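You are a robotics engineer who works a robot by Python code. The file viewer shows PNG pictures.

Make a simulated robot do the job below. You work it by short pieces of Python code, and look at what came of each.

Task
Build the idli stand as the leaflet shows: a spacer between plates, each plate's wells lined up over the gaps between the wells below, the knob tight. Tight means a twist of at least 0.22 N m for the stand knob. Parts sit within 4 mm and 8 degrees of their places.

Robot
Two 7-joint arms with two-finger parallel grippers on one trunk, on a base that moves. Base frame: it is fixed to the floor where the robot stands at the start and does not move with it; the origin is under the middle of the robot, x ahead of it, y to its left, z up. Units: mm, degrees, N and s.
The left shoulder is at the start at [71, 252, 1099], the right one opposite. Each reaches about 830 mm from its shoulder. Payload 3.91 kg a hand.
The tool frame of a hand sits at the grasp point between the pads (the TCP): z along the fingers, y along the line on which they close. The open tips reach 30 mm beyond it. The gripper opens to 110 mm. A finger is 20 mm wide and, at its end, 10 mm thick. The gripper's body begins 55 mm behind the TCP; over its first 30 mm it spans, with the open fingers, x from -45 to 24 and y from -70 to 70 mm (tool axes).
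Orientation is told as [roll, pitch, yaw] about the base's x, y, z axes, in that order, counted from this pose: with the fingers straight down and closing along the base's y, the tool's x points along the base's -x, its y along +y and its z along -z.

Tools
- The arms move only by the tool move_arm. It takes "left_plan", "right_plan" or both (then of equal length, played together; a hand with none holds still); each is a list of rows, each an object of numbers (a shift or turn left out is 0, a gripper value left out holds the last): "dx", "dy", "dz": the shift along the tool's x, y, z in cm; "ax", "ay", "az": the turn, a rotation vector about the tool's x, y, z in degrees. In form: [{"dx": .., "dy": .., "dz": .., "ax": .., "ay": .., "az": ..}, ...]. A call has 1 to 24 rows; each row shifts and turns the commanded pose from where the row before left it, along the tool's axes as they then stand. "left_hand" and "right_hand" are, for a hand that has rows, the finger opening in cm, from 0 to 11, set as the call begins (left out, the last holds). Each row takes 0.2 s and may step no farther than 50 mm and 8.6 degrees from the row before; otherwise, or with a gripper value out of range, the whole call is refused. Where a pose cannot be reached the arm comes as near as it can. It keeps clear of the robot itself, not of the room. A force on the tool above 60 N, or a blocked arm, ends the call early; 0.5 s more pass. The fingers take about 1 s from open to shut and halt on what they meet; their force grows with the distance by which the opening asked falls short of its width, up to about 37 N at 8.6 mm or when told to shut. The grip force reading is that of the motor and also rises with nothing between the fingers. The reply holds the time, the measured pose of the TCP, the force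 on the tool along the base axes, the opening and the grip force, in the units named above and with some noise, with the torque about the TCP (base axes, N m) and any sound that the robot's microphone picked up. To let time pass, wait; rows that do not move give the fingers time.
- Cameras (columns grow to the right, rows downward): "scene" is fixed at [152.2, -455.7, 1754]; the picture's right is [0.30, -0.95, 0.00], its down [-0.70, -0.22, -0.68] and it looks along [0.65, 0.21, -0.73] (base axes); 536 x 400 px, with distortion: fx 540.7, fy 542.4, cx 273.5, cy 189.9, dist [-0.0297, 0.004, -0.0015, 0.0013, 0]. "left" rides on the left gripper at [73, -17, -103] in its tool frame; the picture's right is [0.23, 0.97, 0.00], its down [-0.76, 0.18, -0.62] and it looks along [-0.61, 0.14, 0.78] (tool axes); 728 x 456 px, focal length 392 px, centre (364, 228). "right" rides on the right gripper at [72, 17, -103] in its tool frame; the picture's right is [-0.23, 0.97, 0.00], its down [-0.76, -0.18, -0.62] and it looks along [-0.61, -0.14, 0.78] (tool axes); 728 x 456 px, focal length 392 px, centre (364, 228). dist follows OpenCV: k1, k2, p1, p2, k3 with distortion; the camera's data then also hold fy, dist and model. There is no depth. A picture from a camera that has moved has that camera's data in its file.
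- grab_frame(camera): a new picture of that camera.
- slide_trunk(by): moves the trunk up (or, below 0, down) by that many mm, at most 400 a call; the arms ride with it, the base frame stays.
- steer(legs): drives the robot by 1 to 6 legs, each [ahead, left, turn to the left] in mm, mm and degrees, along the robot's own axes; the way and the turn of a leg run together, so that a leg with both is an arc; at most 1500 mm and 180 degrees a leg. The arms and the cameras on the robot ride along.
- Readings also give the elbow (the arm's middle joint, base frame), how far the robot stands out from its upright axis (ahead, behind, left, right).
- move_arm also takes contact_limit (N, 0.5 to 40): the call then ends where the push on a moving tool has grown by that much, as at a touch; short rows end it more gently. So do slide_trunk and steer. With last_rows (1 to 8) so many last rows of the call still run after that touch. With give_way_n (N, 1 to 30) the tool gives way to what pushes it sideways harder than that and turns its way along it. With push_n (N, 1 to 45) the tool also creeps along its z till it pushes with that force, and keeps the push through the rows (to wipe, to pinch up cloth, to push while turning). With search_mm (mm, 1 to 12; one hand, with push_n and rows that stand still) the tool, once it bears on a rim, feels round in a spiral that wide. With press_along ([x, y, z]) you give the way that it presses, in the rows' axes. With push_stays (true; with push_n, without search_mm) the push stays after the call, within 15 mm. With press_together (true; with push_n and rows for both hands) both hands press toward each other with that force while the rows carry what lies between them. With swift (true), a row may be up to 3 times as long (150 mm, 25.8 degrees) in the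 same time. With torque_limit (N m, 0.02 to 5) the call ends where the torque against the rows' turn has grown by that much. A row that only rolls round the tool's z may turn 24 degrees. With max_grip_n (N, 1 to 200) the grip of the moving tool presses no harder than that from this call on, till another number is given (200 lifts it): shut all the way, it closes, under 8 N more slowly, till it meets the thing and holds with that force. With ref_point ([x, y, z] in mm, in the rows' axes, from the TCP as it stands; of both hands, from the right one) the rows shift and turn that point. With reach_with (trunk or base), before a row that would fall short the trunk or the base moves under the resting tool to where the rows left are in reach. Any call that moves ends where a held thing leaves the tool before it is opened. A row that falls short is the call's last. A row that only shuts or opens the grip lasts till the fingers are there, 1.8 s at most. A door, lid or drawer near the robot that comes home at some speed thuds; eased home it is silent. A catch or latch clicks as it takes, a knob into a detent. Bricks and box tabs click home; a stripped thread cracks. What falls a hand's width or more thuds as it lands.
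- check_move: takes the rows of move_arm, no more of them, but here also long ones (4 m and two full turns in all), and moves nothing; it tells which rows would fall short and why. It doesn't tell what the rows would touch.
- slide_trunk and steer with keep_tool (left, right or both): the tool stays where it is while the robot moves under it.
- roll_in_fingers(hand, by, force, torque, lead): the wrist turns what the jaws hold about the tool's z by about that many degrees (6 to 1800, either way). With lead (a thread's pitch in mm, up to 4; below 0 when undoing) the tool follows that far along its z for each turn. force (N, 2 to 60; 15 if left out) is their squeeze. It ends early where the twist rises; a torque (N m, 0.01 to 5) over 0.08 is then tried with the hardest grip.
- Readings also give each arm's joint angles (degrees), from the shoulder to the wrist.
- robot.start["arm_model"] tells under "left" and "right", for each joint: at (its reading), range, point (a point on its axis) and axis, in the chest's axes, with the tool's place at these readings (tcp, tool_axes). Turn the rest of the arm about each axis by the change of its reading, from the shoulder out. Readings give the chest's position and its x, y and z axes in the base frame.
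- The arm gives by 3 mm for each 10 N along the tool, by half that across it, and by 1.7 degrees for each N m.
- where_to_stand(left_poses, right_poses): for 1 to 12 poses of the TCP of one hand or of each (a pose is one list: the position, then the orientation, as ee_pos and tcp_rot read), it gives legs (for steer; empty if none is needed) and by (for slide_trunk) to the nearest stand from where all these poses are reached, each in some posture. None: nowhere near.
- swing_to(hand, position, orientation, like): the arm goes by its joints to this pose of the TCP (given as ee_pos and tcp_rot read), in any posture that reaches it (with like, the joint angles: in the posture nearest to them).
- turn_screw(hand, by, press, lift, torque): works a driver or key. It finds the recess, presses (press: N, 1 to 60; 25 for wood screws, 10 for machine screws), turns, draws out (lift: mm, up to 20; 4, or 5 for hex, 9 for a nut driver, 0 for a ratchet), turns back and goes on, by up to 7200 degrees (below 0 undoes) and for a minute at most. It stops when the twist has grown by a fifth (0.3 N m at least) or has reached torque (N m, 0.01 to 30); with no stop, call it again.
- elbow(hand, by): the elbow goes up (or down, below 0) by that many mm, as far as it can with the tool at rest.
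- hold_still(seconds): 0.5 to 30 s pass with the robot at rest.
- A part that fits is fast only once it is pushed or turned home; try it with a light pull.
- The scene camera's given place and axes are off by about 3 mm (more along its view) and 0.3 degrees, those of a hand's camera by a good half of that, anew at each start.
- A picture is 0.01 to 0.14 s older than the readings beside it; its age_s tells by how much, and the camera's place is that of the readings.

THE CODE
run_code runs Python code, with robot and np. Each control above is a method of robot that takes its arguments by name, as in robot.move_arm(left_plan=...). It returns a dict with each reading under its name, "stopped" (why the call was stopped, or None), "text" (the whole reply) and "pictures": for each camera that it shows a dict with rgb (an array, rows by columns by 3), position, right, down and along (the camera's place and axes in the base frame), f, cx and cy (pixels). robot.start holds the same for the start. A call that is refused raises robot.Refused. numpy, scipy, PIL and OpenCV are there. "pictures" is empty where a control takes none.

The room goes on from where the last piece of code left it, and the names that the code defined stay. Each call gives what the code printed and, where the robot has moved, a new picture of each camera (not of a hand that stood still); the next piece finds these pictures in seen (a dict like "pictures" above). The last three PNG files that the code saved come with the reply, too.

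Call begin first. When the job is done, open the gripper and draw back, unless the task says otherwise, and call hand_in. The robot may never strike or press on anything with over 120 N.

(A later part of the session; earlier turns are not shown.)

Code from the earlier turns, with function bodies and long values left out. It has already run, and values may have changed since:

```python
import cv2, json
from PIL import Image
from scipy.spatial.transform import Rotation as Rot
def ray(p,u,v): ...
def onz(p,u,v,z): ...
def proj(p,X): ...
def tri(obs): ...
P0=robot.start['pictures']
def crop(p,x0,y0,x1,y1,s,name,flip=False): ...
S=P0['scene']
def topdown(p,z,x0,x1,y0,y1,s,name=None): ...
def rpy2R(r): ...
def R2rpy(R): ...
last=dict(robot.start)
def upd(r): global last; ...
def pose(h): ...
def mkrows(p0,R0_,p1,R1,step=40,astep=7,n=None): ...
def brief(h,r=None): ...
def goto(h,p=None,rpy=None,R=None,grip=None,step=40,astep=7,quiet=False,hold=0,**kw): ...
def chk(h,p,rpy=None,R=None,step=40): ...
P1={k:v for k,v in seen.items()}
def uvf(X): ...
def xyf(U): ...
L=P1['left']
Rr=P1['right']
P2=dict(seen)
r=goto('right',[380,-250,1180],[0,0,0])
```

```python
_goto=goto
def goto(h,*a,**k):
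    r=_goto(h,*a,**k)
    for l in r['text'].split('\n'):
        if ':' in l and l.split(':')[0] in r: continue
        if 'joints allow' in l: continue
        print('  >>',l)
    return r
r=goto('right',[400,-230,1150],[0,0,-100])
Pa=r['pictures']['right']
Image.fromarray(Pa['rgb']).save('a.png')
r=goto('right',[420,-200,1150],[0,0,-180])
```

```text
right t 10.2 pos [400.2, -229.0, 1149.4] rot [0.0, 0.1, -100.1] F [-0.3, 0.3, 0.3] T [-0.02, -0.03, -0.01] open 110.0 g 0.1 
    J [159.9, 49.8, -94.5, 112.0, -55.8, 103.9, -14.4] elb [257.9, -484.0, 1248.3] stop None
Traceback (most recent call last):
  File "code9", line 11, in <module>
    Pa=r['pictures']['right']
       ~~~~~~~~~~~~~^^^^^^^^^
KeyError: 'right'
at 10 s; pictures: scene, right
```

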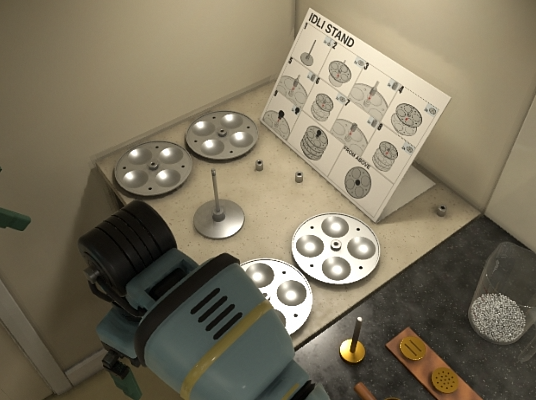

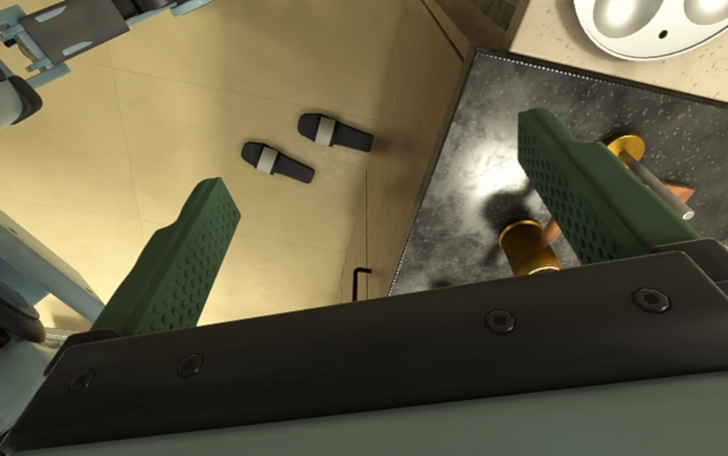

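```python
def snap(c): 
    r=robot.grab_frame(camera=c); upd(r); return r['pictures'][c]
Pa=seen['right']
for q in [(298,122),(372,143),(242,150),(313,177)]: print(onz(Pa,*q,0).round(),uvf(onz(Pa,*q,0)).round())
r=goto('right',[430,-200,1150],[0,0,-180])
```

```text
[  14. -570.    0.] [ 339. -459.    0.]
[ 213. -739.    0.] [ 598. -484.    0.]
[-218. -583.    0.] [ 156. -603.    0.]
[ -40. -780.    0.] [ 414. -662.    0.]
right t 13.0 pos [429.6, -200.4, 1150.1] rot [0.5, -0.2, -179.9] F [0.1, 0.0, -0.3] T [0.01, -0.01, 0.01] open 110.0 g 0.0 
    J [159.1, 42.7, -96.6, 105.2, -56.8, 102.2, 64.2] elb [277.8, -455.8, 1263.2] stop None
at 13 s; pictures: scene, right
```

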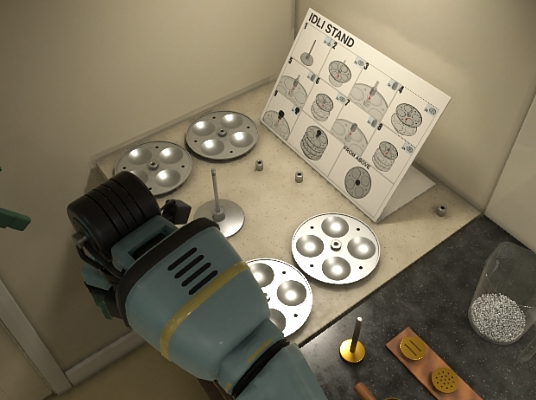

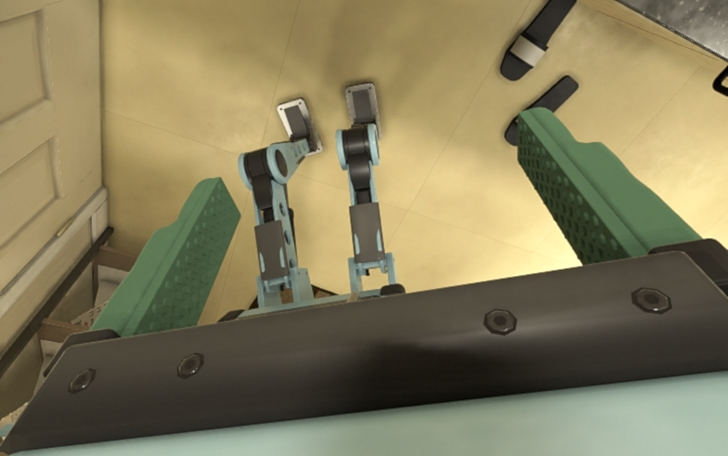

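```python
Pb=seen['right']
for q in [(345,84),(375,82),(380,135),(277,103),(302,97),(321,152)]: print(onz(Pb,*q,10).round())
for z in (350,450,550):
    print(z,[onz(Pb,*q,z).round() for q in [(357,126),(262,147),(357,145),(262,163)]])
print('wall',[uvf(onz(Pb,*q,0)).round() for q in [(103,10),(103,190),(110,235)]])
K=xyf([1160,645,885])
for rpy in ([0,-45,-35],[0,-60,-35],[0,0,55]):
  for h in ('left','right'):
    try:
        r=robot.where_to_stand(**{h+'_poses':[[*K.tolist(),*rpy]]}); print(h,rpy,r['text'])
    except Exception as e: print(e)
```

```text
[106. -78.  10.]
[  91. -171.   10.]
[ -88. -151.   10.]
[ 97. 151.  10.]
[98. 66. 10.]
[-104.   64.   10.]
350 [array([ 109., -119.,  350.]), array([110., 128., 350.]), array([  60., -107.,  350.]), array([ 67., 145., 350.])]
450 [array([ 153., -130.,  450.]), array([153.,  90., 450.]), array([ 109., -119.,  450.]), array([115., 105., 450.])]
550 [array([ 196., -141.,  550.]), array([196.,  51., 550.]), array([ 158., -132.,  550.]), array([163.,  65., 550.])]
wall [array([ 69., 700.,   0.]), array([-583.,  706.,    0.]), array([-811.,  681.,    0.])]
left [0, -45, -35] legs: [[450.0, 0.0, 0.0], [0.0, 0.0, -60.0]]
by: -100.0
right [0, -45, -35] legs: [[525.0, 75.0, 0.0], [0.0, 0.0, 30.0]]
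by: 0.0
left [0, -60, -35] legs: [[450.0, 0.0, 0.0], [0.0, 0.0, -60.0]]
by: 0.0
right [0, -60, -35] legs: [[525.0, 75.0, 0.0], [0.0, 0.0, 30.0]]
by: 0.0
left [0, 0, 55] legs: [[525.0, 75.0, 0.0], [0.0, 0.0, -90.0]]
by: 0.0
right [0, 0, 55] legs: [[525.0, 75.0, 0.0], [0.0, 0.0, 60.0]]
by: 0.0
at 13 s; pictures: scene
```

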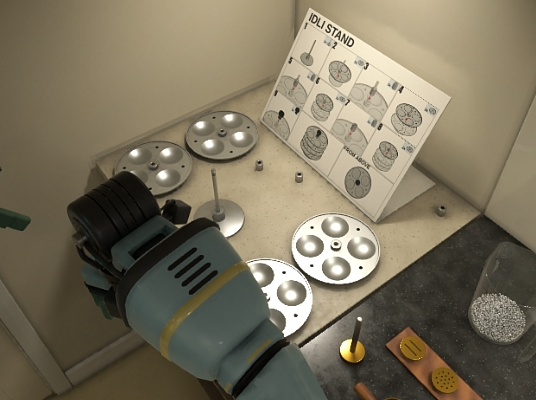

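```python
chk('right',[480,-240,1050],[0,0,-180]);chk('left',[480,-20,1130],[0,-62,-90])
r=goto('right',[480,-240,1050],[0,0,-180],grip=45)
r=goto('left',[480,-20,1130],[0,-62,-90])
```

```text
every row is in reach
left hand would fall short: row 7, 8, 9 (row 7: joint 7 at its end (1 is at the shoulder); short by 10.0 mm and 5.0 degrees; another posture of the arm reaches the last pose; with reach_with the robot looks for a place from which the rows are in reach)
right t 14.2 pos [479.3, -239.6, 1050.6] rot [-0.1, 0.2, -180.0] F [-0.7, 0.1, 0.2] T [0.02, -0.04, -0.02] open 44.7 g 0.1 
    J [148.3, 48.1, -102.5, 106.2, -69.6, 93.5, 56.5] elb [290.4, -478.7, 1210.0] stop None
left t 16.2 pos [484.4, 4.3, 1156.6] rot [-5.3, -54.1, -69.3] F [-0.2, 0.7, 0.0] T [-0.03, 0.01, 0.02] open 110.3 g 0.1 
    J [110.7, 26.4, -46.8, 108.4, -89.3, 75.4, -172.4] elb [376.3, 377.1, 1070.0] stop None
at 16 s; pictures: scene, right, left
```

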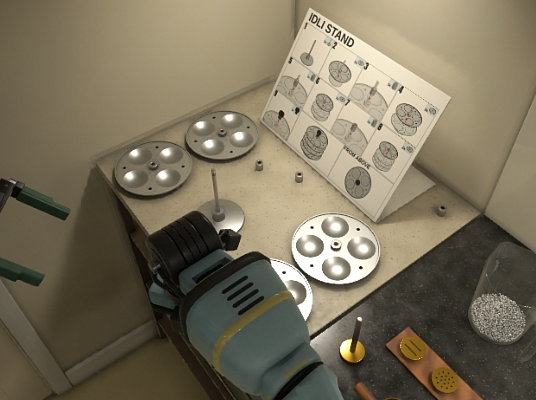

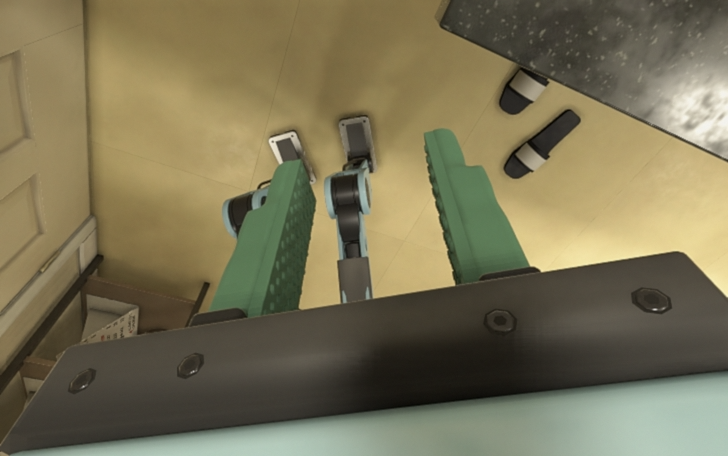

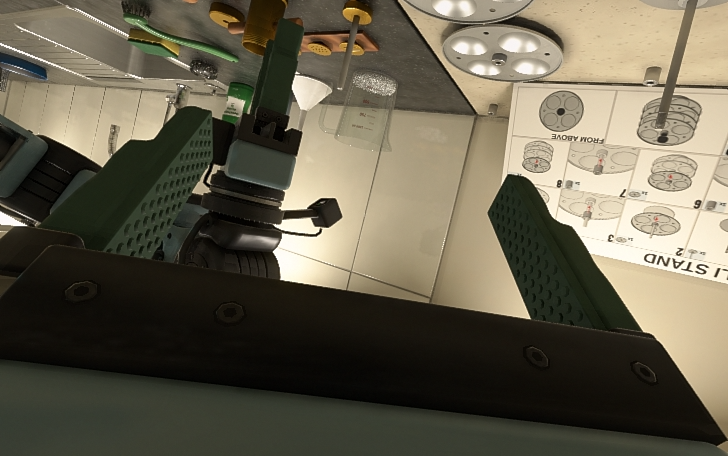

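```python
STD=set(robot.start.keys())
def goto(h,*a,**k):
    r=_goto(h,*a,**k); extra(r); return r
def extra(r):
    for l in r['text'].split('\n'):
        if l.split(':')[0] in STD or 'joints allow' in l: continue
        print('  >>',l)
def planeview(p,O,ex,ey,ra,rb,s,grid=20):
    a=np.arange(ra[0],ra[1],1/s);b=np.arange(rb[0],rb[1],1/s)
    A,B=np.meshgrid(a,b)
    pts=O+A.reshape(-1,1)*ex+B.reshape(-1,1)*ey
    uv=proj(p,pts).reshape(len(b),len(a),2).astype(np.float32)
    out=cv2.remap(p['rgb'],uv[...,0],uv[...,1],cv2.INTER_CUBIC).copy()
    if grid:
        ov=out.copy()
        for g in np.arange(np.ceil(ra[0]/grid)*grid,ra[1],grid):
            x=int((g-ra[0])*s);cv2.line(ov,(x,0),(x,out.shape[0]),(255,255,0) if g else (255,0,0),1);cv2.putText(out,'%d'%g,(x+2,12),0,0.4,(255,60,60),1);cv2.putText(ov,'%d'%g,(x+2,12),0,0.4,(255,60,60),1)
        for g in np.arange(np.ceil(rb[0]/grid)*grid,rb[1],grid):
            y=int((g-rb[0])*s);cv2.line(ov,(0,y),(out.shape[1],y),(255,255,0) if g else (255,0,0),1);cv2.putText(out,'%d'%g,(2,y-2),0,0.4,(255,60,60),1);cv2.putText(ov,'%d'%g,(2,y-2),0,0.4,(255,60,60),1)
        out=cv2.addWeighted(ov,0.35,out,0.65,0)
    return out
def gam(im,g=0.6): return (255*(im/255.)**g).astype(np.uint8)
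G=[]
pl=snap('left');print(pl['position'])
hd=np.array([510,-230,0])-pl['position']; ang=np.degrees(np.arctan2(hd[1],hd[0]));print(ang)
for i,yaw in enumerate([ang-90,ang,ang+90]):
    goto('right',[510,-230,1040],[0,0,yaw],quiet=True)
    pl=snap('left');p,R=pose('right');G.append((pl,p,R))
    ex=R[:,0] if i!=1 else R[:,1]
    Image.fromarray(gam(planeview(pl,p,ex,R[:,2],(-130,130),(-250,50),4))).save('g%d.png'%i)
brief('right')
```

```text
[ 433.1  121.2 1158.4]
-77.64923628694017
right t 23.1 pos [510.4, -231.0, 1040.1] rot [-0.1, 0.3, 12.7] F [0.4, 0.4, 0.2] T [0.01, -0.01, 0.0] open 44.7 g 0.0 
    J [134.3, 44.6, -87.4, 99.7, -77.5, 101.1, -136.1] elb [319.4, -463.7, 1167.4] stop None
at 23 s; pictures: scene, right, g0.png, g1.png, g2.png
```

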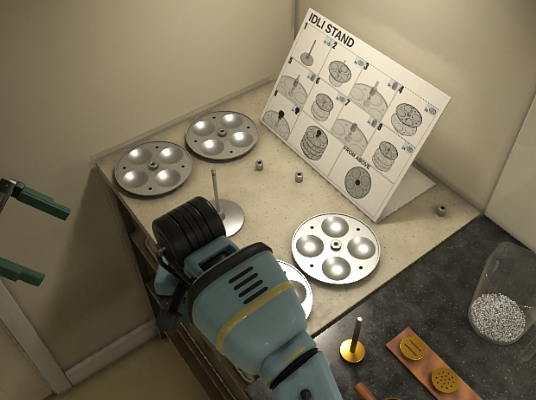

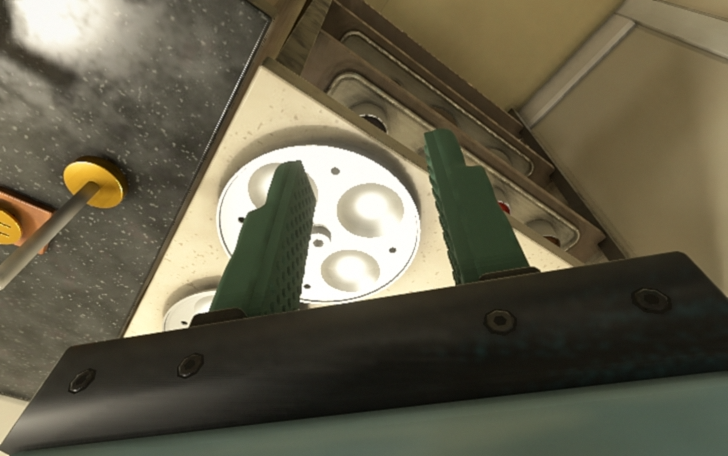

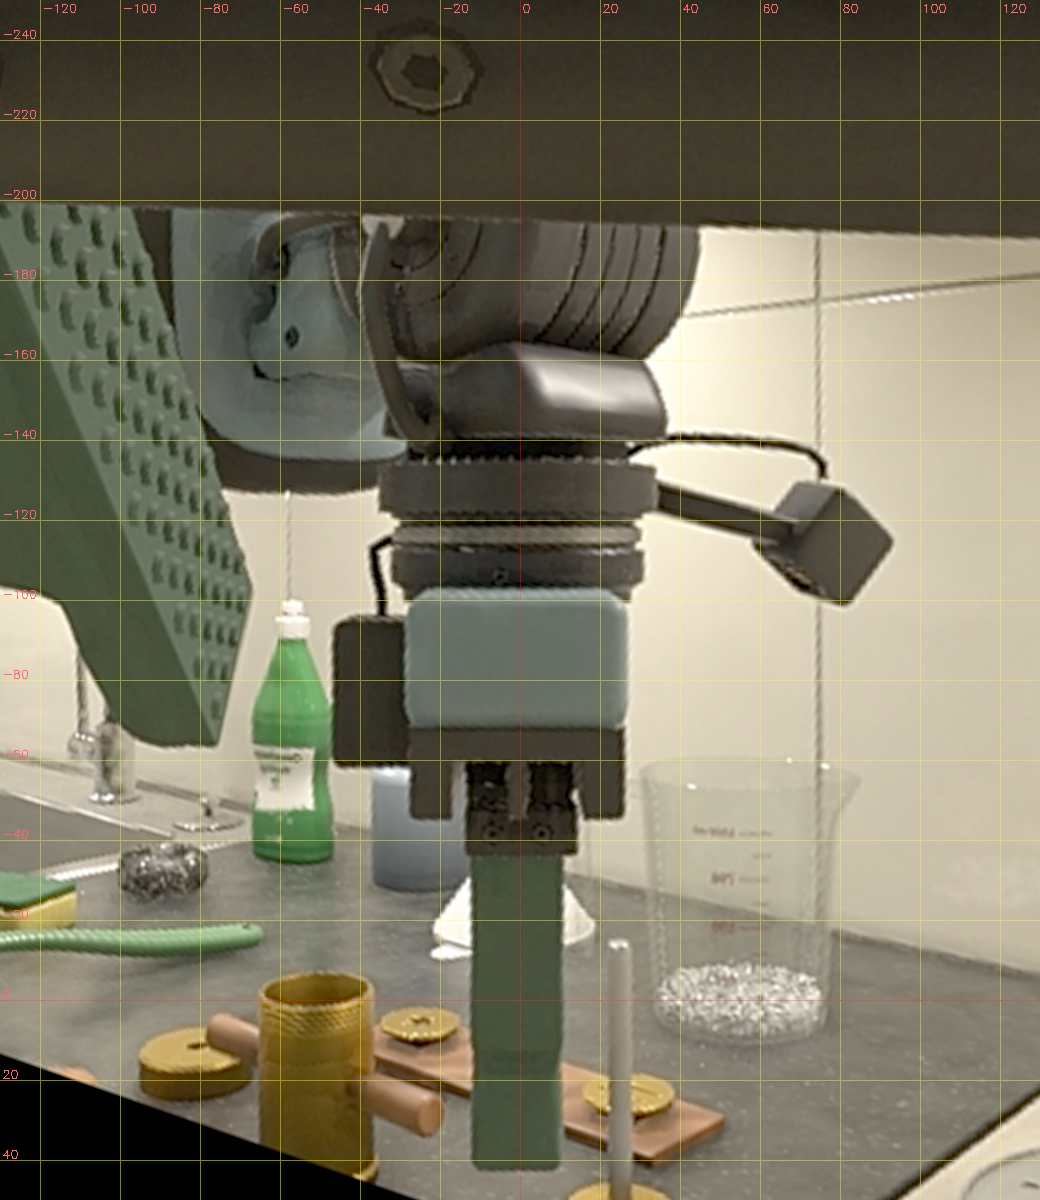

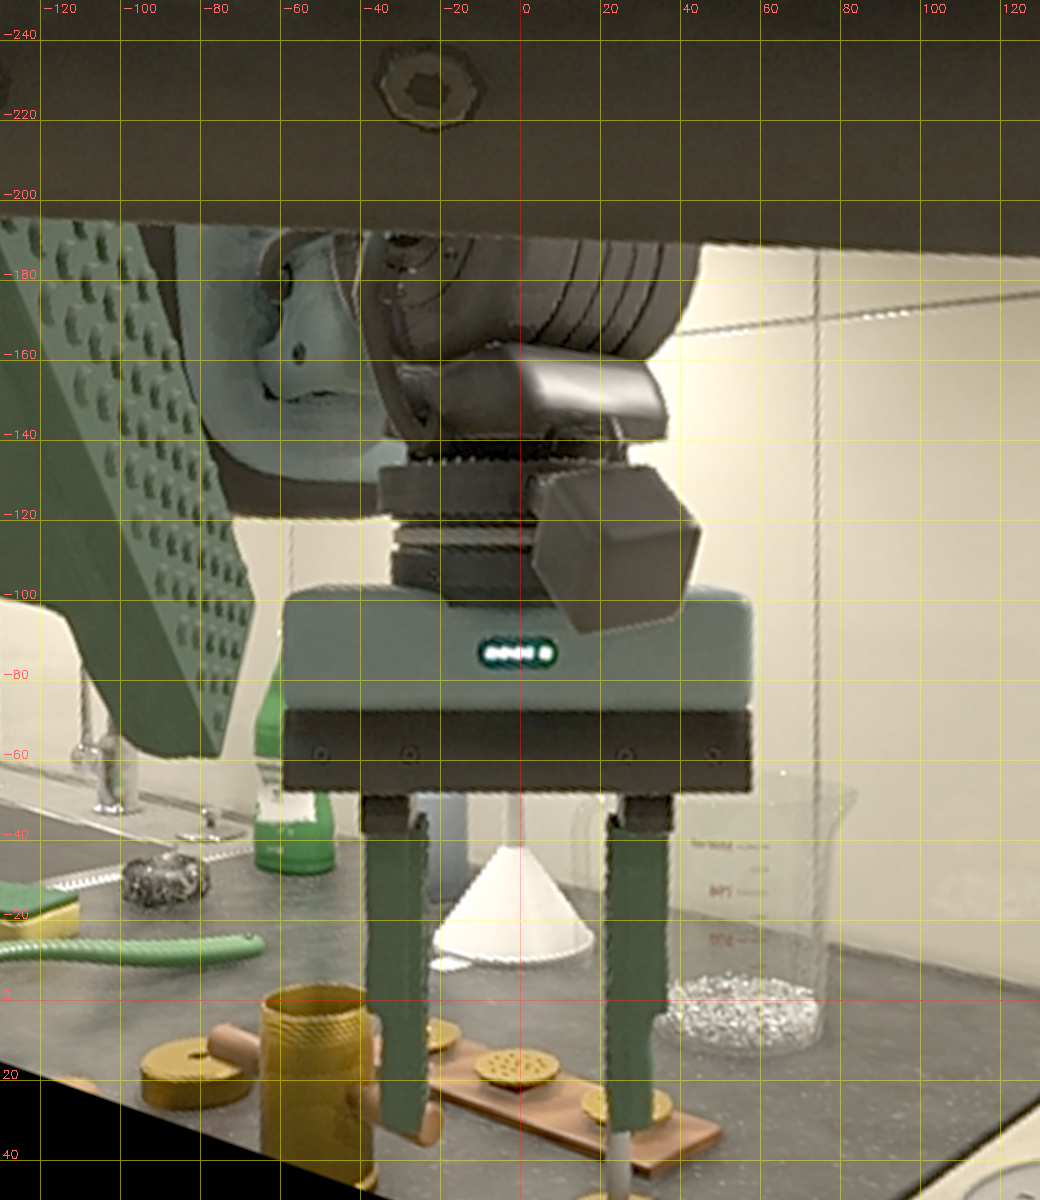

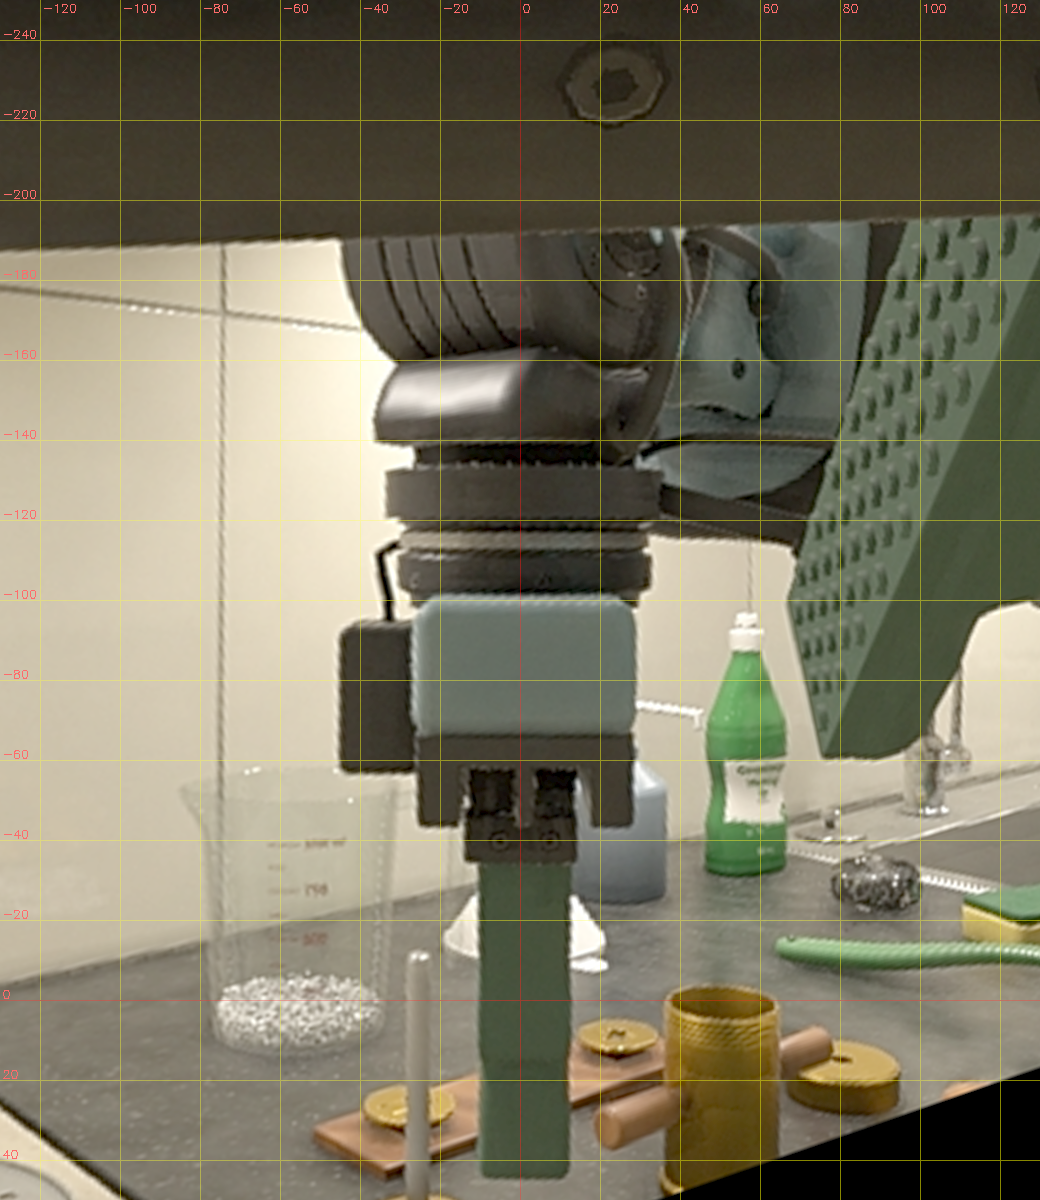

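```python
from scipy.optimize import least_squares
AM=robot.start['arm_model']
def chestT(r=None):
    r=r or last
    return np.array(r['chest position'],float), np.array(r['chest axes'],float).T
def fk(h,q,ch=None):
    m=AM[h]; c,C=ch or chestT()
    R=np.eye(3);t=np.zeros(3);pts=[]
    for i in range(7):
        a=np.array(m['axis'][i]);a=a/np.linalg.norm(a);p=np.array(m['point'][i])
        pts.append(c+C@(R@p+t))
        Ri=Rot.from_rotvec(a*np.radians(q[i]-m['at'][i])).as_matrix()
        t=t+R@(p-Ri@p);R=R@Ri
    T=np.array(m['tool_axes']).T
    return c+C@(R@np.array(m['tcp'])+t), C@R@T, np.array(pts)
for h in ('left','right'):
    p,R,pts=fk(h,last[h+'_joint angles']);print(p.round(1),R2rpy(R).round(1),pts[3].round(1),last[h+'_ee_pos'],last[h+'_tcp_rot'],last[h+'_elbow'])
def ik(h,p,R,q0,ch=None,w=0.02,elb=None,we=0.02):
    rg=np.array(AM[h]['range']);lo,hi=rg[:,0]+2,rg[:,1]-2
    q0=np.clip(np.array(q0,float),lo+.1,hi-.1)
    def f(q):
        P,Q,pts=fk(h,q,ch)
        e=[P-p,3*Rot.from_matrix(Q@R.T).as_rotvec(degrees=True),w*(q-q0)]
        if elb is not None: e.append(we*(pts[3]-elb))
        return np.concatenate(e)
    s=least_squares(f,q0,bounds=(lo,hi))
    P,Q,pts=fk(h,s.x,ch)
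    return s.x,float(np.linalg.norm(s.fun[:6])),pts
for q in ([30,5,0,10,0,0,0],[30,5,0,100,0,0,0],[30,5,0,100,0,0,-90],[30,5,0,135,0,0,-90],[30,5,-20,135,-90,0,0]):
    p,R,pts=fk('left',q);print(q,p.round(),R2rpy(R).round(),R[:,2].round(2),R[:,0].round(2),pts[3].round(),pts[5].round())
```

```text
[ 483.3    4.4 1156.3] [ -5.4 -54.2 -69.1] [ 376.3  381.5 1069.9] [484.9, 4.1, 1156.3] [-5.3, -54.1, -69.2] [376.6, 380.7, 1072.4]
[ 508.6 -230.2 1039.1] [-0.3  0.2 12.6] [ 318.9 -463.8 1165.3] [510.4, -231.0, 1040.1] [-0.1, 0.3, 12.7] [319.4, -463.7, 1167.4]
[30, 5, 0, 10, 0, 0, 0] [159. 325. 275.] [  5. -10.  -1.] [ 0.18  0.09 -0.98] [-0.98  0.02 -0.18] [101. 282. 768.] [126. 308. 461.]
[30, 5, 0, 100, 0, 0, 0] [595. 277. 826.] [ 154.  -79. -154.] [ 0.98 -0.02  0.18] [ 0.18  0.09 -0.98] [101. 282. 768.] [408. 280. 793.]
[30, 5, 0, 100, 0, 0, -90] [595. 277. 826.] [100.   5. -90.] [ 0.98 -0.02  0.18] [-0.    1.    0.09] [101. 282. 768.] [408. 280. 793.]
[30, 5, 0, 135, 0, 0, -90] [ 472.  253. 1098.] [135.   5. -90.] [ 0.7  -0.06  0.71] [-0.    1.    0.09] [101. 282. 768.] [338. 265. 964.]
[30, 5, -20, 135, -90, 0, 0] [ 448.  116. 1086.] [ 133.    5. -110.] [ 0.66 -0.3   0.69] [0.34 0.94 0.08] [ 99. 271. 767.] [322. 173. 956.]
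at 23 s; pictures: none, as the robot has not moved
```

```python
r=goto('right',[430,-230,1150],[0,0,-90],grip=60)
r=goto('right',[430,-230,1150],[0,20,-180])
qp=[18,9,0,22,0,0,-90]
p,R,pts=fk('left',qp);print(p.round(),R2rpy(R).round())
r=goto('left',[420,150,1120],[0,-55,-40],grip=20)
try:
    r=upd(robot.swing_to(hand='left',position=p.tolist(),orientation=R2rpy(R).tolist(),like=qp));print(r['text'])
except robot.Refused as e: print('refused',e)
```

```text
right t 26.6 pos [429.2, -229.0, 1150.1] rot [0.5, -0.3, -90.4] F [-0.1, 0.7, 0.2] T [-0.01, 0.04, 0.0] open 59.5 g 0.0 
    J [154.9, 47.5, -91.0, 106.7, -60.0, 106.2, -26.3] elb [274.5, -475.6, 1240.6] stop None
right t 29.8 pos [428.9, -230.0, 1148.8] rot [-0.1, 20.0, -179.9] F [0.4, -0.6, -0.1] T [-0.03, -0.01, -0.01] open 59.5 g 0.1 
    J [156.1, 53.2, -88.0, 120.1, -73.8, 97.9, 68.1] elb [250.7, -500.5, 1233.2] stop None
[ 93. 378. 283.] [ 10.   9. -92.]
left t 31.4 pos [421.6, 150.3, 1121.3] rot [0.3, -54.9, -40.3] F [-0.3, -0.7, 0.3] T [-0.01, 0.0, 0.0] open 19.9 g 0.0 
    J [105.1, 54.5, -40.1, 142.0, -103.6, 80.2, -137.0] elb [280.1, 511.8, 1069.0] stop None
time_s: 37.1
left_ee_pos: [92.8, 377.7, 282.9]
left_tcp_rot: [10.3, 8.7, -91.7]
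left_ft_force: [0.3, 0.5, -0.4]
left_wrist_torque: [0.02, 0.04, 0.03]
left_opening: 19.9
left_grasp_force: 0.1
left_joint angles: [17.2, 9.2, -1.0, 23.7, -12.4, -0.8, -76.4]
left_elbow: [27.8, 303.1, 767.4]
right_ee_pos: [429.2, -230.8, 1148.7]
right_tcp_rot: [-0.1, 20.0, -179.9]
right_ft_force: [-0.9, -0.4, 0.0]
right_wrist_torque: [-0.02, 0.0, -0.02]
right_opening: 59.5
right_grasp_force: 0.0
right_joint angles: [156.2, 53.3, -87.9, 119.8, -73.7, 98.1, 67.9]
right_elbow: [248.6, -499.8, 1230.9]
trunk travel left (down, up): [-363.0, 151.0]
robot x, y, heading: [-1.1, 0.7, 0.0]
stands out: [485.0, 303.0, 461.0, 565.0]
chest position: [53.7, -0.7, 1108.6]
chest axes: [[0.867, 0.0, -0.4982], [0.0, 1.0, 0.0], [0.4982, 0.0, 0.867]]
at 37 s; pictures: scene, right, left
```

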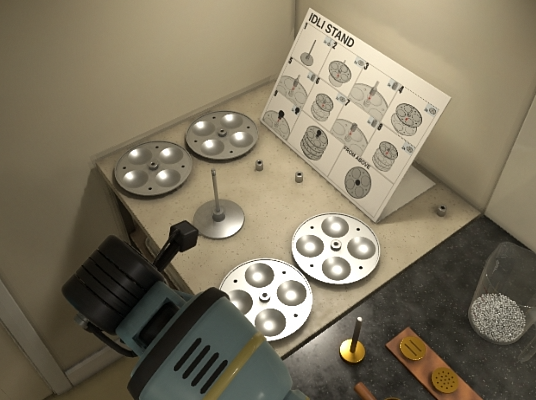

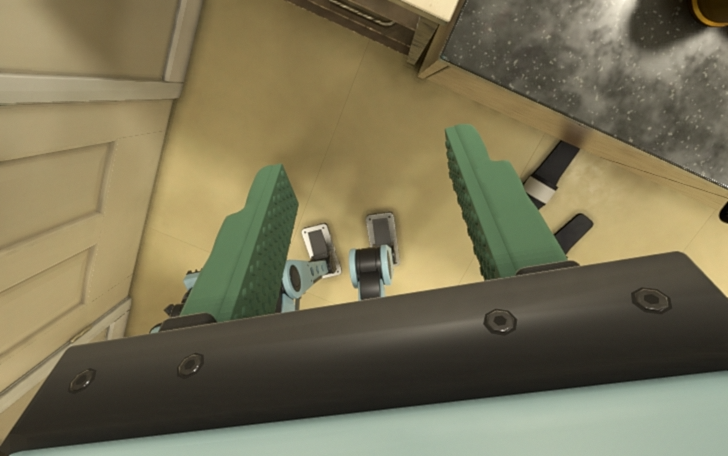

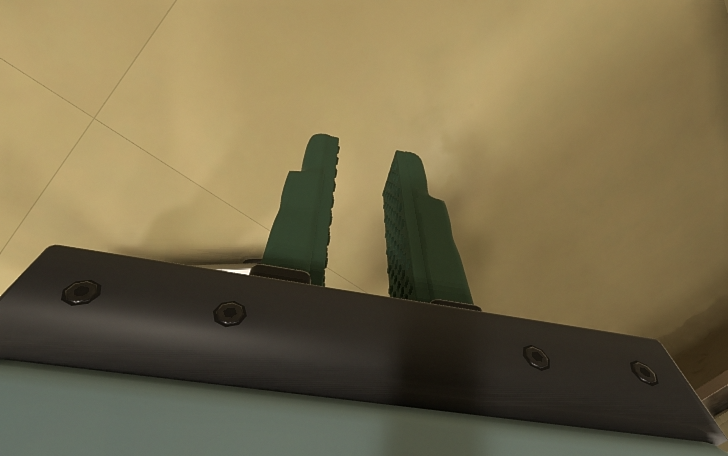

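```python
r=goto('left',[70,310,290],[3,9,-2])
print(last['stands out'])
r=upd(robot.slide_trunk(by=90));print(r['text'])
```

```text
left t 40.4 pos [70.9, 309.3, 290.5] rot [3.1, 9.4, -2.1] F [0.9, 1.0, -0.5] T [0.0, 0.0, -0.03] open 19.9 g 0.1 
    J [19.0, -8.5, 42.7, 38.7, -15.3, -30.3, -32.1] elb [30.6, 224.5, 767.6] stop None
[485.0, 303.0, 363.0, 565.0]
time_s: 41.3
left_ee_pos: [74.3, 310.3, 299.4]
left_tcp_rot: [3.1, 9.3, -2.1]
left_ft_force: [0.1, -0.2, 0.3]
left_wrist_torque: [-0.03, 0.03, 0.01]
left_opening: 19.9
left_grasp_force: 0.0
left_joint angles: [18.2, -8.3, 40.8, 39.7, -14.6, -31.2, -31.1]
left_elbow: [28.0, 223.9, 776.3]
right_ee_pos: [427.7, -230.8, 1162.1]
right_tcp_rot: [-0.4, 19.9, 180.0]
right_ft_force: [-0.4, -0.9, -0.2]
right_wrist_torque: [-0.03, -0.02, 0.0]
right_opening: 59.5
right_grasp_force: 0.1
right_joint angles: [150.2, 52.7, -80.7, 119.2, -75.0, 102.1, 68.7]
right_elbow: [260.9, -499.1, 1225.7]
trunk travel left (down, up): [-371.0, 143.0]
robot x, y, heading: [-1.1, 0.7, 0.0]
stands out: [483.0, 301.0, 363.0, 567.0]
chest position: [51.0, -0.7, 1115.6]
chest axes: [[0.8724, 0.0002, -0.4889], [0.0, 1.0, 0.0003], [0.4889, -0.0002, 0.8724]]
stops so far: 1
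stopped: the arm was blocked (arm near the robot's body); the commanded pose is now the measured one
at 41 s; pictures: scene, right, left
```

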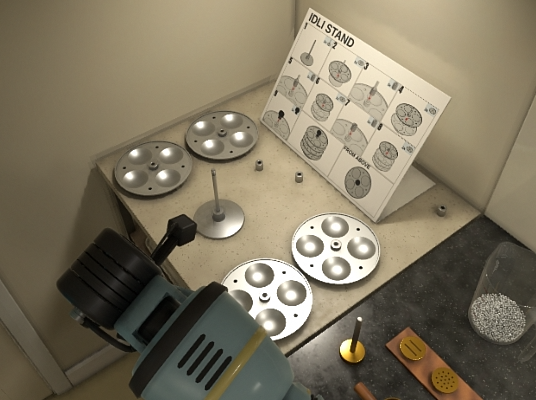

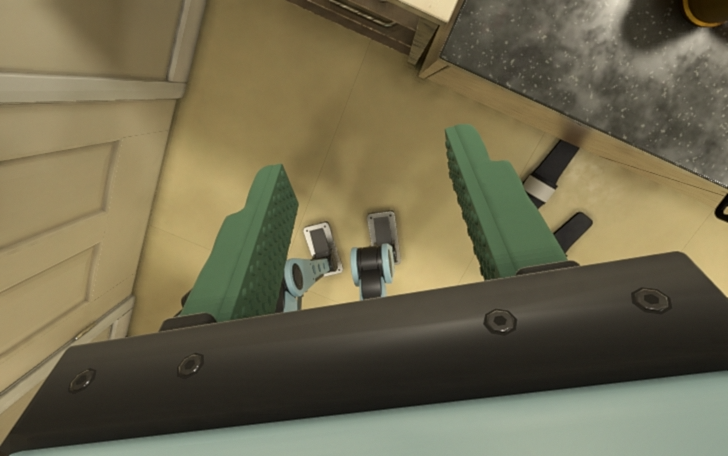

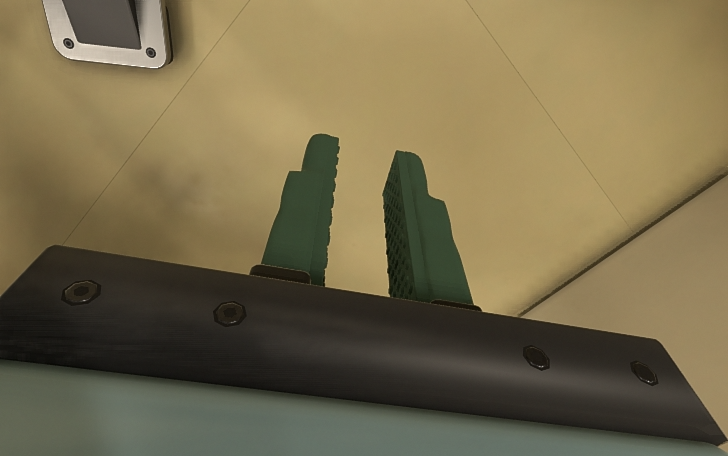

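```python
qp=[20,7,0,20,0,0,0]
p,R,pts=fk('left',qp);print(p.round(),R2rpy(R).round(),pts[3])
try:
    r=upd(robot.swing_to(hand='left',position=p.tolist(),orientation=R2rpy(R).tolist(),like=qp));brief('left');extra(r)
    r=upd(robot.slide_trunk(by=80));print(r['text'])
except robot.Refused as e: print('refused',e)
```

```text
[108. 350. 284.] [  7. -11.  -2.] [ 44.83000721 291.94308175 775.09757624]
left t 43.3 pos [107.8, 350.9, 284.2] rot [7.0, -10.3, -2.4] F [-0.9, -0.2, 0.4] T [0.03, 0.02, 0.03] open 19.9 g 0.0 
    J [20.0, 7.0, 0.0, 19.8, 14.8, 0.0, -14.9] elb [43.7, 289.6, 778.3] stop None
  >> stops so far: 1
time_s: 44.9
left_ee_pos: [168.5, 350.6, 377.8]
left_tcp_rot: [7.5, -15.9, -2.5]
left_ft_force: [-0.8, 0.5, -0.1]
left_wrist_torque: [0.01, 0.02, 0.03]
left_opening: 19.9
left_grasp_force: 0.1
left_joint angles: [21.6, 7.5, -7.6, 10.4, 18.5, 4.6, -11.6]
left_elbow: [84.5, 292.0, 863.1]
right_ee_pos: [428.4, -230.3, 1241.1]
right_tcp_rot: [-0.2, 19.8, -180.0]
right_ft_force: [0.1, -0.8, 0.2]
right_wrist_torque: [0.03, -0.04, 0.01]
right_opening: 59.5
right_grasp_force: 0.1
right_joint angles: [120.3, 46.9, -58.1, 116.1, -85.2, 114.8, 68.3]
right_elbow: [283.2, -480.2, 1249.1]
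trunk travel left (down, up): [-451.0, 63.0]
robot x, y, heading: [-1.0, 0.7, 0.0]
stands out: [484.0, 280.0, 401.0, 554.0]
chest position: [27.4, 0.3, 1201.1]
chest axes: [[0.937, 0.0001, -0.3494], [-0.0001, 1.0, 0.0], [0.3494, 0.0, 0.937]]
stops so far: 1
the left hand was carried 60.0 mm aside
at 45 s; pictures: scene, right, left
```

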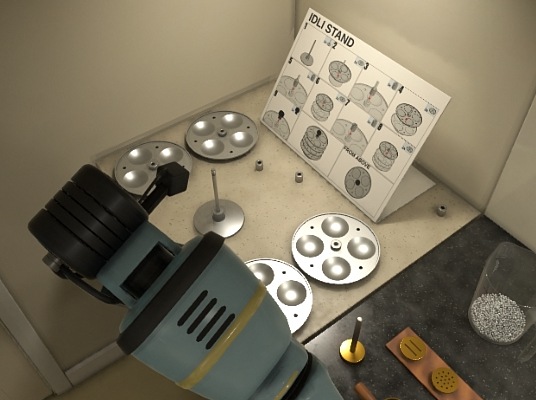

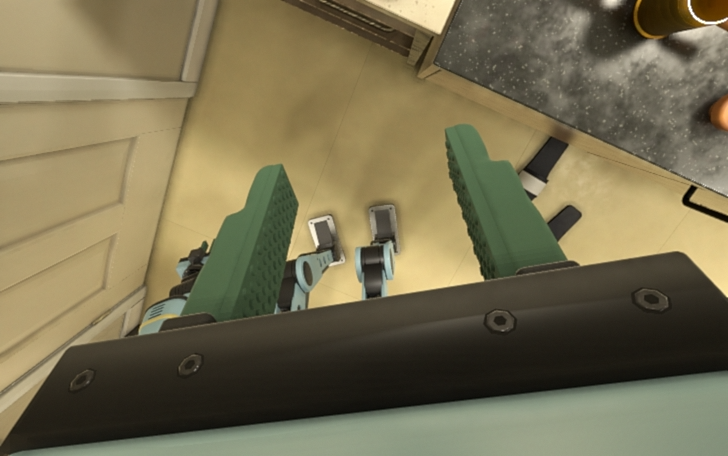

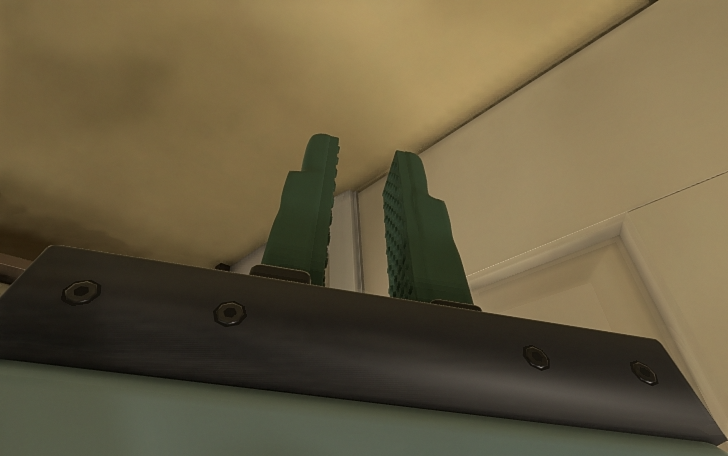

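```python
def Rt(psi,tilt,flip=False):
    # psi: heading (base deg) in which the fingers lean; camera on top
    return rpy2R([0,tilt,psi+180]) if not flip else rpy2R([0,-tilt,psi])
def chest_at(x,y,hd):
    c,C=chestT();b=last['robot x, y, heading']
    Z=Rot.from_euler('z',hd-b[2],degrees=True).as_matrix()
    return np.array([x,y,0])+Z@(c-np.array([b[0],b[1],0])),Z@C
parts=dict(A=[663,-275,897],B=[819,-375,897],C=[918,81,897],D=[1073,-27,897],st=[823,-117,920],sth=[823,-117,1070],s1=[1000,-151,890],s2=[991,-250,890],s3=[983,-571,890])
ch=chest_at(378,16,-5)
sh=fk('right',last['right_joint angles'],ch)[2][1];print(sh)
for n,X in parts.items():
    X=np.array(X,float);b=np.degrees(np.arctan2(*(X-sh)[1::-1]))
    for psi in (b,b+30):
        R=Rt(psi,28)
        q,e,pts=ik('right',X-R[:,2]*np.array([20,20,0]),R,[100,45,-60,110,-80,90,68],ch)
        print(n,round(psi),q.round(),round(e,1),pts[3].round())
o,d=ray(P0['left'],680,305); t=(690-uvf(o)[1])/uvf(d)[1]; print('handle',uvf(o+t*d))
```

```text
[ 402.98778702 -239.54826745 1194.112     ]
A -8 [  90.   68. -102.  142. -138.   76.   85.] 49.8 [ 519. -548. 1136.]
A 22 [  74.   83.  -87.  142. -131.   50.   40.] 32.8 [ 430. -570. 1155.]
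B -18 [  77.   69.  -76.  122. -136.   71.   73.] 0.0 [ 502. -550. 1121.]
B 12 [  78.   75.  -77.  119. -122.   53.   34.] 0.0 [ 473. -562. 1139.]
C 32 [  94.    3.  -91.   82. -127.   65.   47.] 0.0 [ 722. -257. 1097.]
C 62 [  92.    6.  -87.   77. -110.   59.    4.] 0.0 [ 719. -273. 1090.]
D 18 [  96.   -2.  -88.   43. -114.   56.   27.] 0.0 [ 728. -229. 1115.]
D 48 [ 95.  -3. -78.  31. -99.  57. -23.] 0.1 [ 726. -220. 1111.]
st 16 [  86.   38.  -84.  124. -136.   80.   65.] 0.0 [ 645. -442. 1082.]
st 46 [  86.   44.  -82.  120. -121.   66.   26.] 0.0 [ 624. -468. 1090.]
sth 16 [ 103.   37.  -73.  127. -113.   92.   65.] 0.0 [ 670. -439. 1166.]
sth 46 [  99.   42.  -69.  123. -103.   81.   27.] 0.0 [ 647. -465. 1153.]
s1 8 [  92.   26.  -85.   82. -127.   64.   48.] 0.0 [ 688. -384. 1096.]
s1 38 [  90.   29.  -81.   77. -110.   57.    5.] 0.0 [ 679. -398. 1092.]
s2 -1 [  90.   37.  -82.   86. -128.   65.   51.] 0.0 [ 653. -439. 1097.]
s2 29 [  88.   40.  -78.   82. -110.   57.    8.] 0.0 [ 640. -453. 1095.]
s3 -30 [  89.   52.  -77.   60. -116.   56.   38.] 0.0 [ 595. -502. 1117.]
s3 0 [ 85.  53. -69.  53. -98.  54.  -9.] 0.0 [ 587. -505. 1109.]
handle [ 155.76638854  690.         1031.05963361]
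at 45 s; pictures: none, as the robot has not moved
```

```python
qp=[10,7,0,20,0,0,0]
p,R,pts=fk('left',qp);print(p.round(),R2rpy(R).round(),pts[3])
r=upd(robot.swing_to(hand='left',position=p.tolist(),orientation=R2rpy(R).tolist(),like=qp));brief('left');extra(r)
r=upd(robot.steer(legs=[[290,20,0]]));print(r['text'])
```

```text
[ 69. 351. 372.] [ 7. -9. -2.] [ 15.66604062 292.86152124 863.86736672]
left t 46.1 pos [69.1, 351.2, 371.5] rot [7.1, -9.2, -2.4] F [-0.7, 0.6, 0.0] T [0.03, 0.0, 0.02] open 19.9 g 0.0 
    J [8.9, 6.7, 1.9, 22.1, 9.9, -1.2, -11.6] elb [9.8, 292.8, 862.0] stop None
  >> stops so far: 1
time_s: 48.5
left_ee_pos: [366.6, 370.7, 370.6]
left_tcp_rot: [7.0, -9.2, -2.3]
left_ft_force: [-0.4, -0.1, 0.8]
left_wrist_torque: [0.03, 0.0, -0.04]
left_opening: 19.9
left_grasp_force: 0.1
left_joint angles: [9.0, 6.7, 1.9, 22.1, 9.9, -1.2, -11.6]
left_elbow: [309.4, 313.9, 862.0]
right_ee_pos: [724.7, -209.8, 1240.6]
right_tcp_rot: [-0.2, 20.1, -180.0]
right_ft_force: [-0.6, 1.1, 0.2]
right_wrist_torque: [0.0, 0.02, 0.0]
right_opening: 59.5
right_grasp_force: 0.1
right_joint angles: [120.6, 46.9, -58.0, 116.2, -85.1, 114.9, 68.4]
right_elbow: [583.1, -458.6, 1252.1]
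trunk travel left (down, up): [-451.0, 64.0]
robot x, y, heading: [296.6, 23.2, -0.1]
stands out: [484.0, 280.0, 401.0, 554.0]
chest position: [325.6, 20.8, 1200.0]
chest axes: [[0.9365, 0.0001, -0.3508], [-0.0001, 1.0, 0.0], [0.3508, 0.0, 0.9365]]
stops so far: 1
at 48 s; pictures: scene, right, left
```

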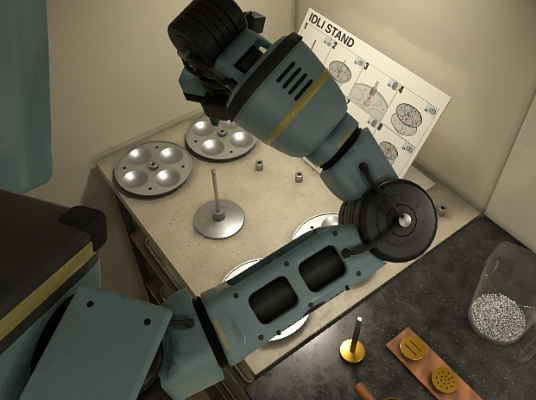

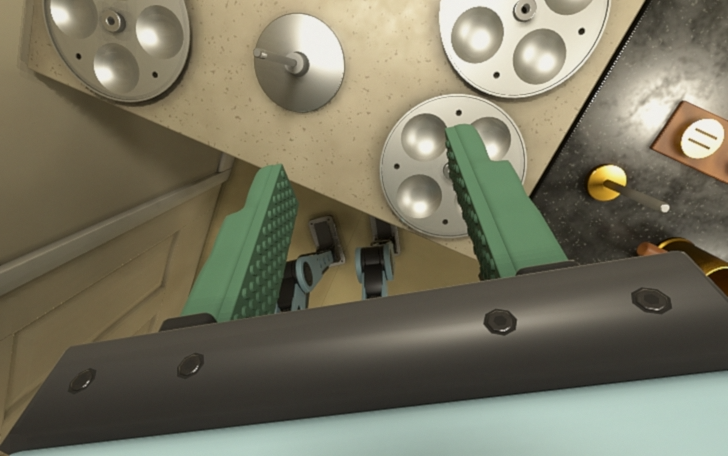

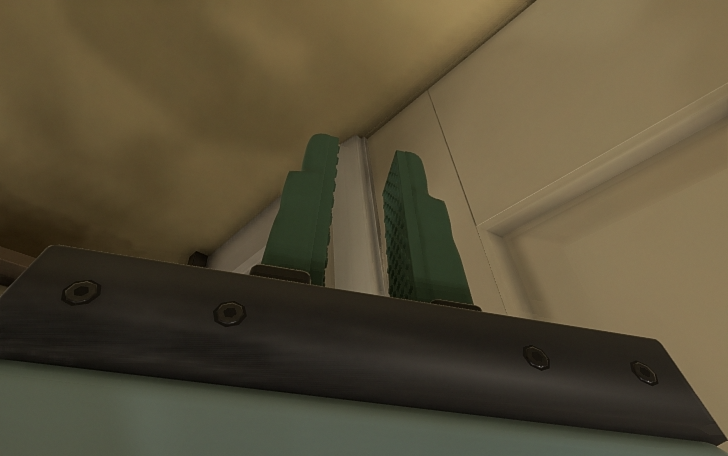

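```python
for i in range(4):
    p=snap('right');print(p['position'],p['along'],p['right'],last['right_ee_pos'],last['right_tcp_rot'])
V=[]
def view(h='right',n=1):
    robot.hold_still(seconds=0.5)
    p=dict(snap(h));p['tcp'],p['R']=pose(h);p['open']=last[h+'_opening'];V.append(p);return p
view()
for pos,psi,t in [([760,-250,1120],0,28),([740,-300,1020],0,28),([740,-300,1020],50,28),([740,-300,1020],-50,20),([700,-280,980],0,35),([800,-330,980],0,5)]:
    goto('right',pos,R=Rt(psi,t),grip=110,quiet=True);view()
brief('right')
def mosaic(ims,name,cols=2):
    ims=[i['rgb'] if isinstance(i,dict) else i for i in ims]
    while len(ims)%cols: ims.append(np.zeros_like(ims[0]))
    Image.fromarray(np.vstack([np.hstack(ims[i:i+cols]) for i in range(0,len(ims),cols)])).save(name)
mosaic([v['rgb'][:330] for v in V[1:]],'a.png')
```

```text
[ 758.1 -227.9 1363.8] [-0.3035  0.1439 -0.9419] [-0.2111 -0.9741 -0.0808] [724.7, -209.8, 1240.6] [-0.2, 20.1, -180.0]
[ 758.1 -227.9 1363.8] [-0.3035  0.1439 -0.9419] [-0.2111 -0.9741 -0.0808] [724.7, -209.8, 1240.6] [-0.2, 20.1, -180.0]
[ 758.1 -227.9 1363.8] [-0.3035  0.1439 -0.9419] [-0.2111 -0.9741 -0.0808] [724.7, -209.8, 1240.6] [-0.2, 20.1, -180.0]
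[ 758.1 -227.9 1363.8] [-0.3035  0.1439 -0.9419] [-0.2111 -0.9741 -0.0808] [724.7, -209.8, 1240.6] [-0.2, 20.1, -180.0]
  >> stops so far: 1
  >> stops so far: 1
  >> stops so far: 1
  >> stops so far: 1
  >> stops so far: 1
  >> stops so far: 1
right t 62.7 pos [801.8, -329.1, 979.3] rot [-0.2, 4.9, -179.9] F [0.0, 0.4, -0.9] T [0.03, -0.05, 0.03] open 110.1 g 0.2 
    J [101.3, 60.4, -82.1, 101.1, -97.4, 86.9, 40.3] elb [533.0, -508.5, 1166.7] stop None
at 63 s; pictures: scene, right, a.png
```

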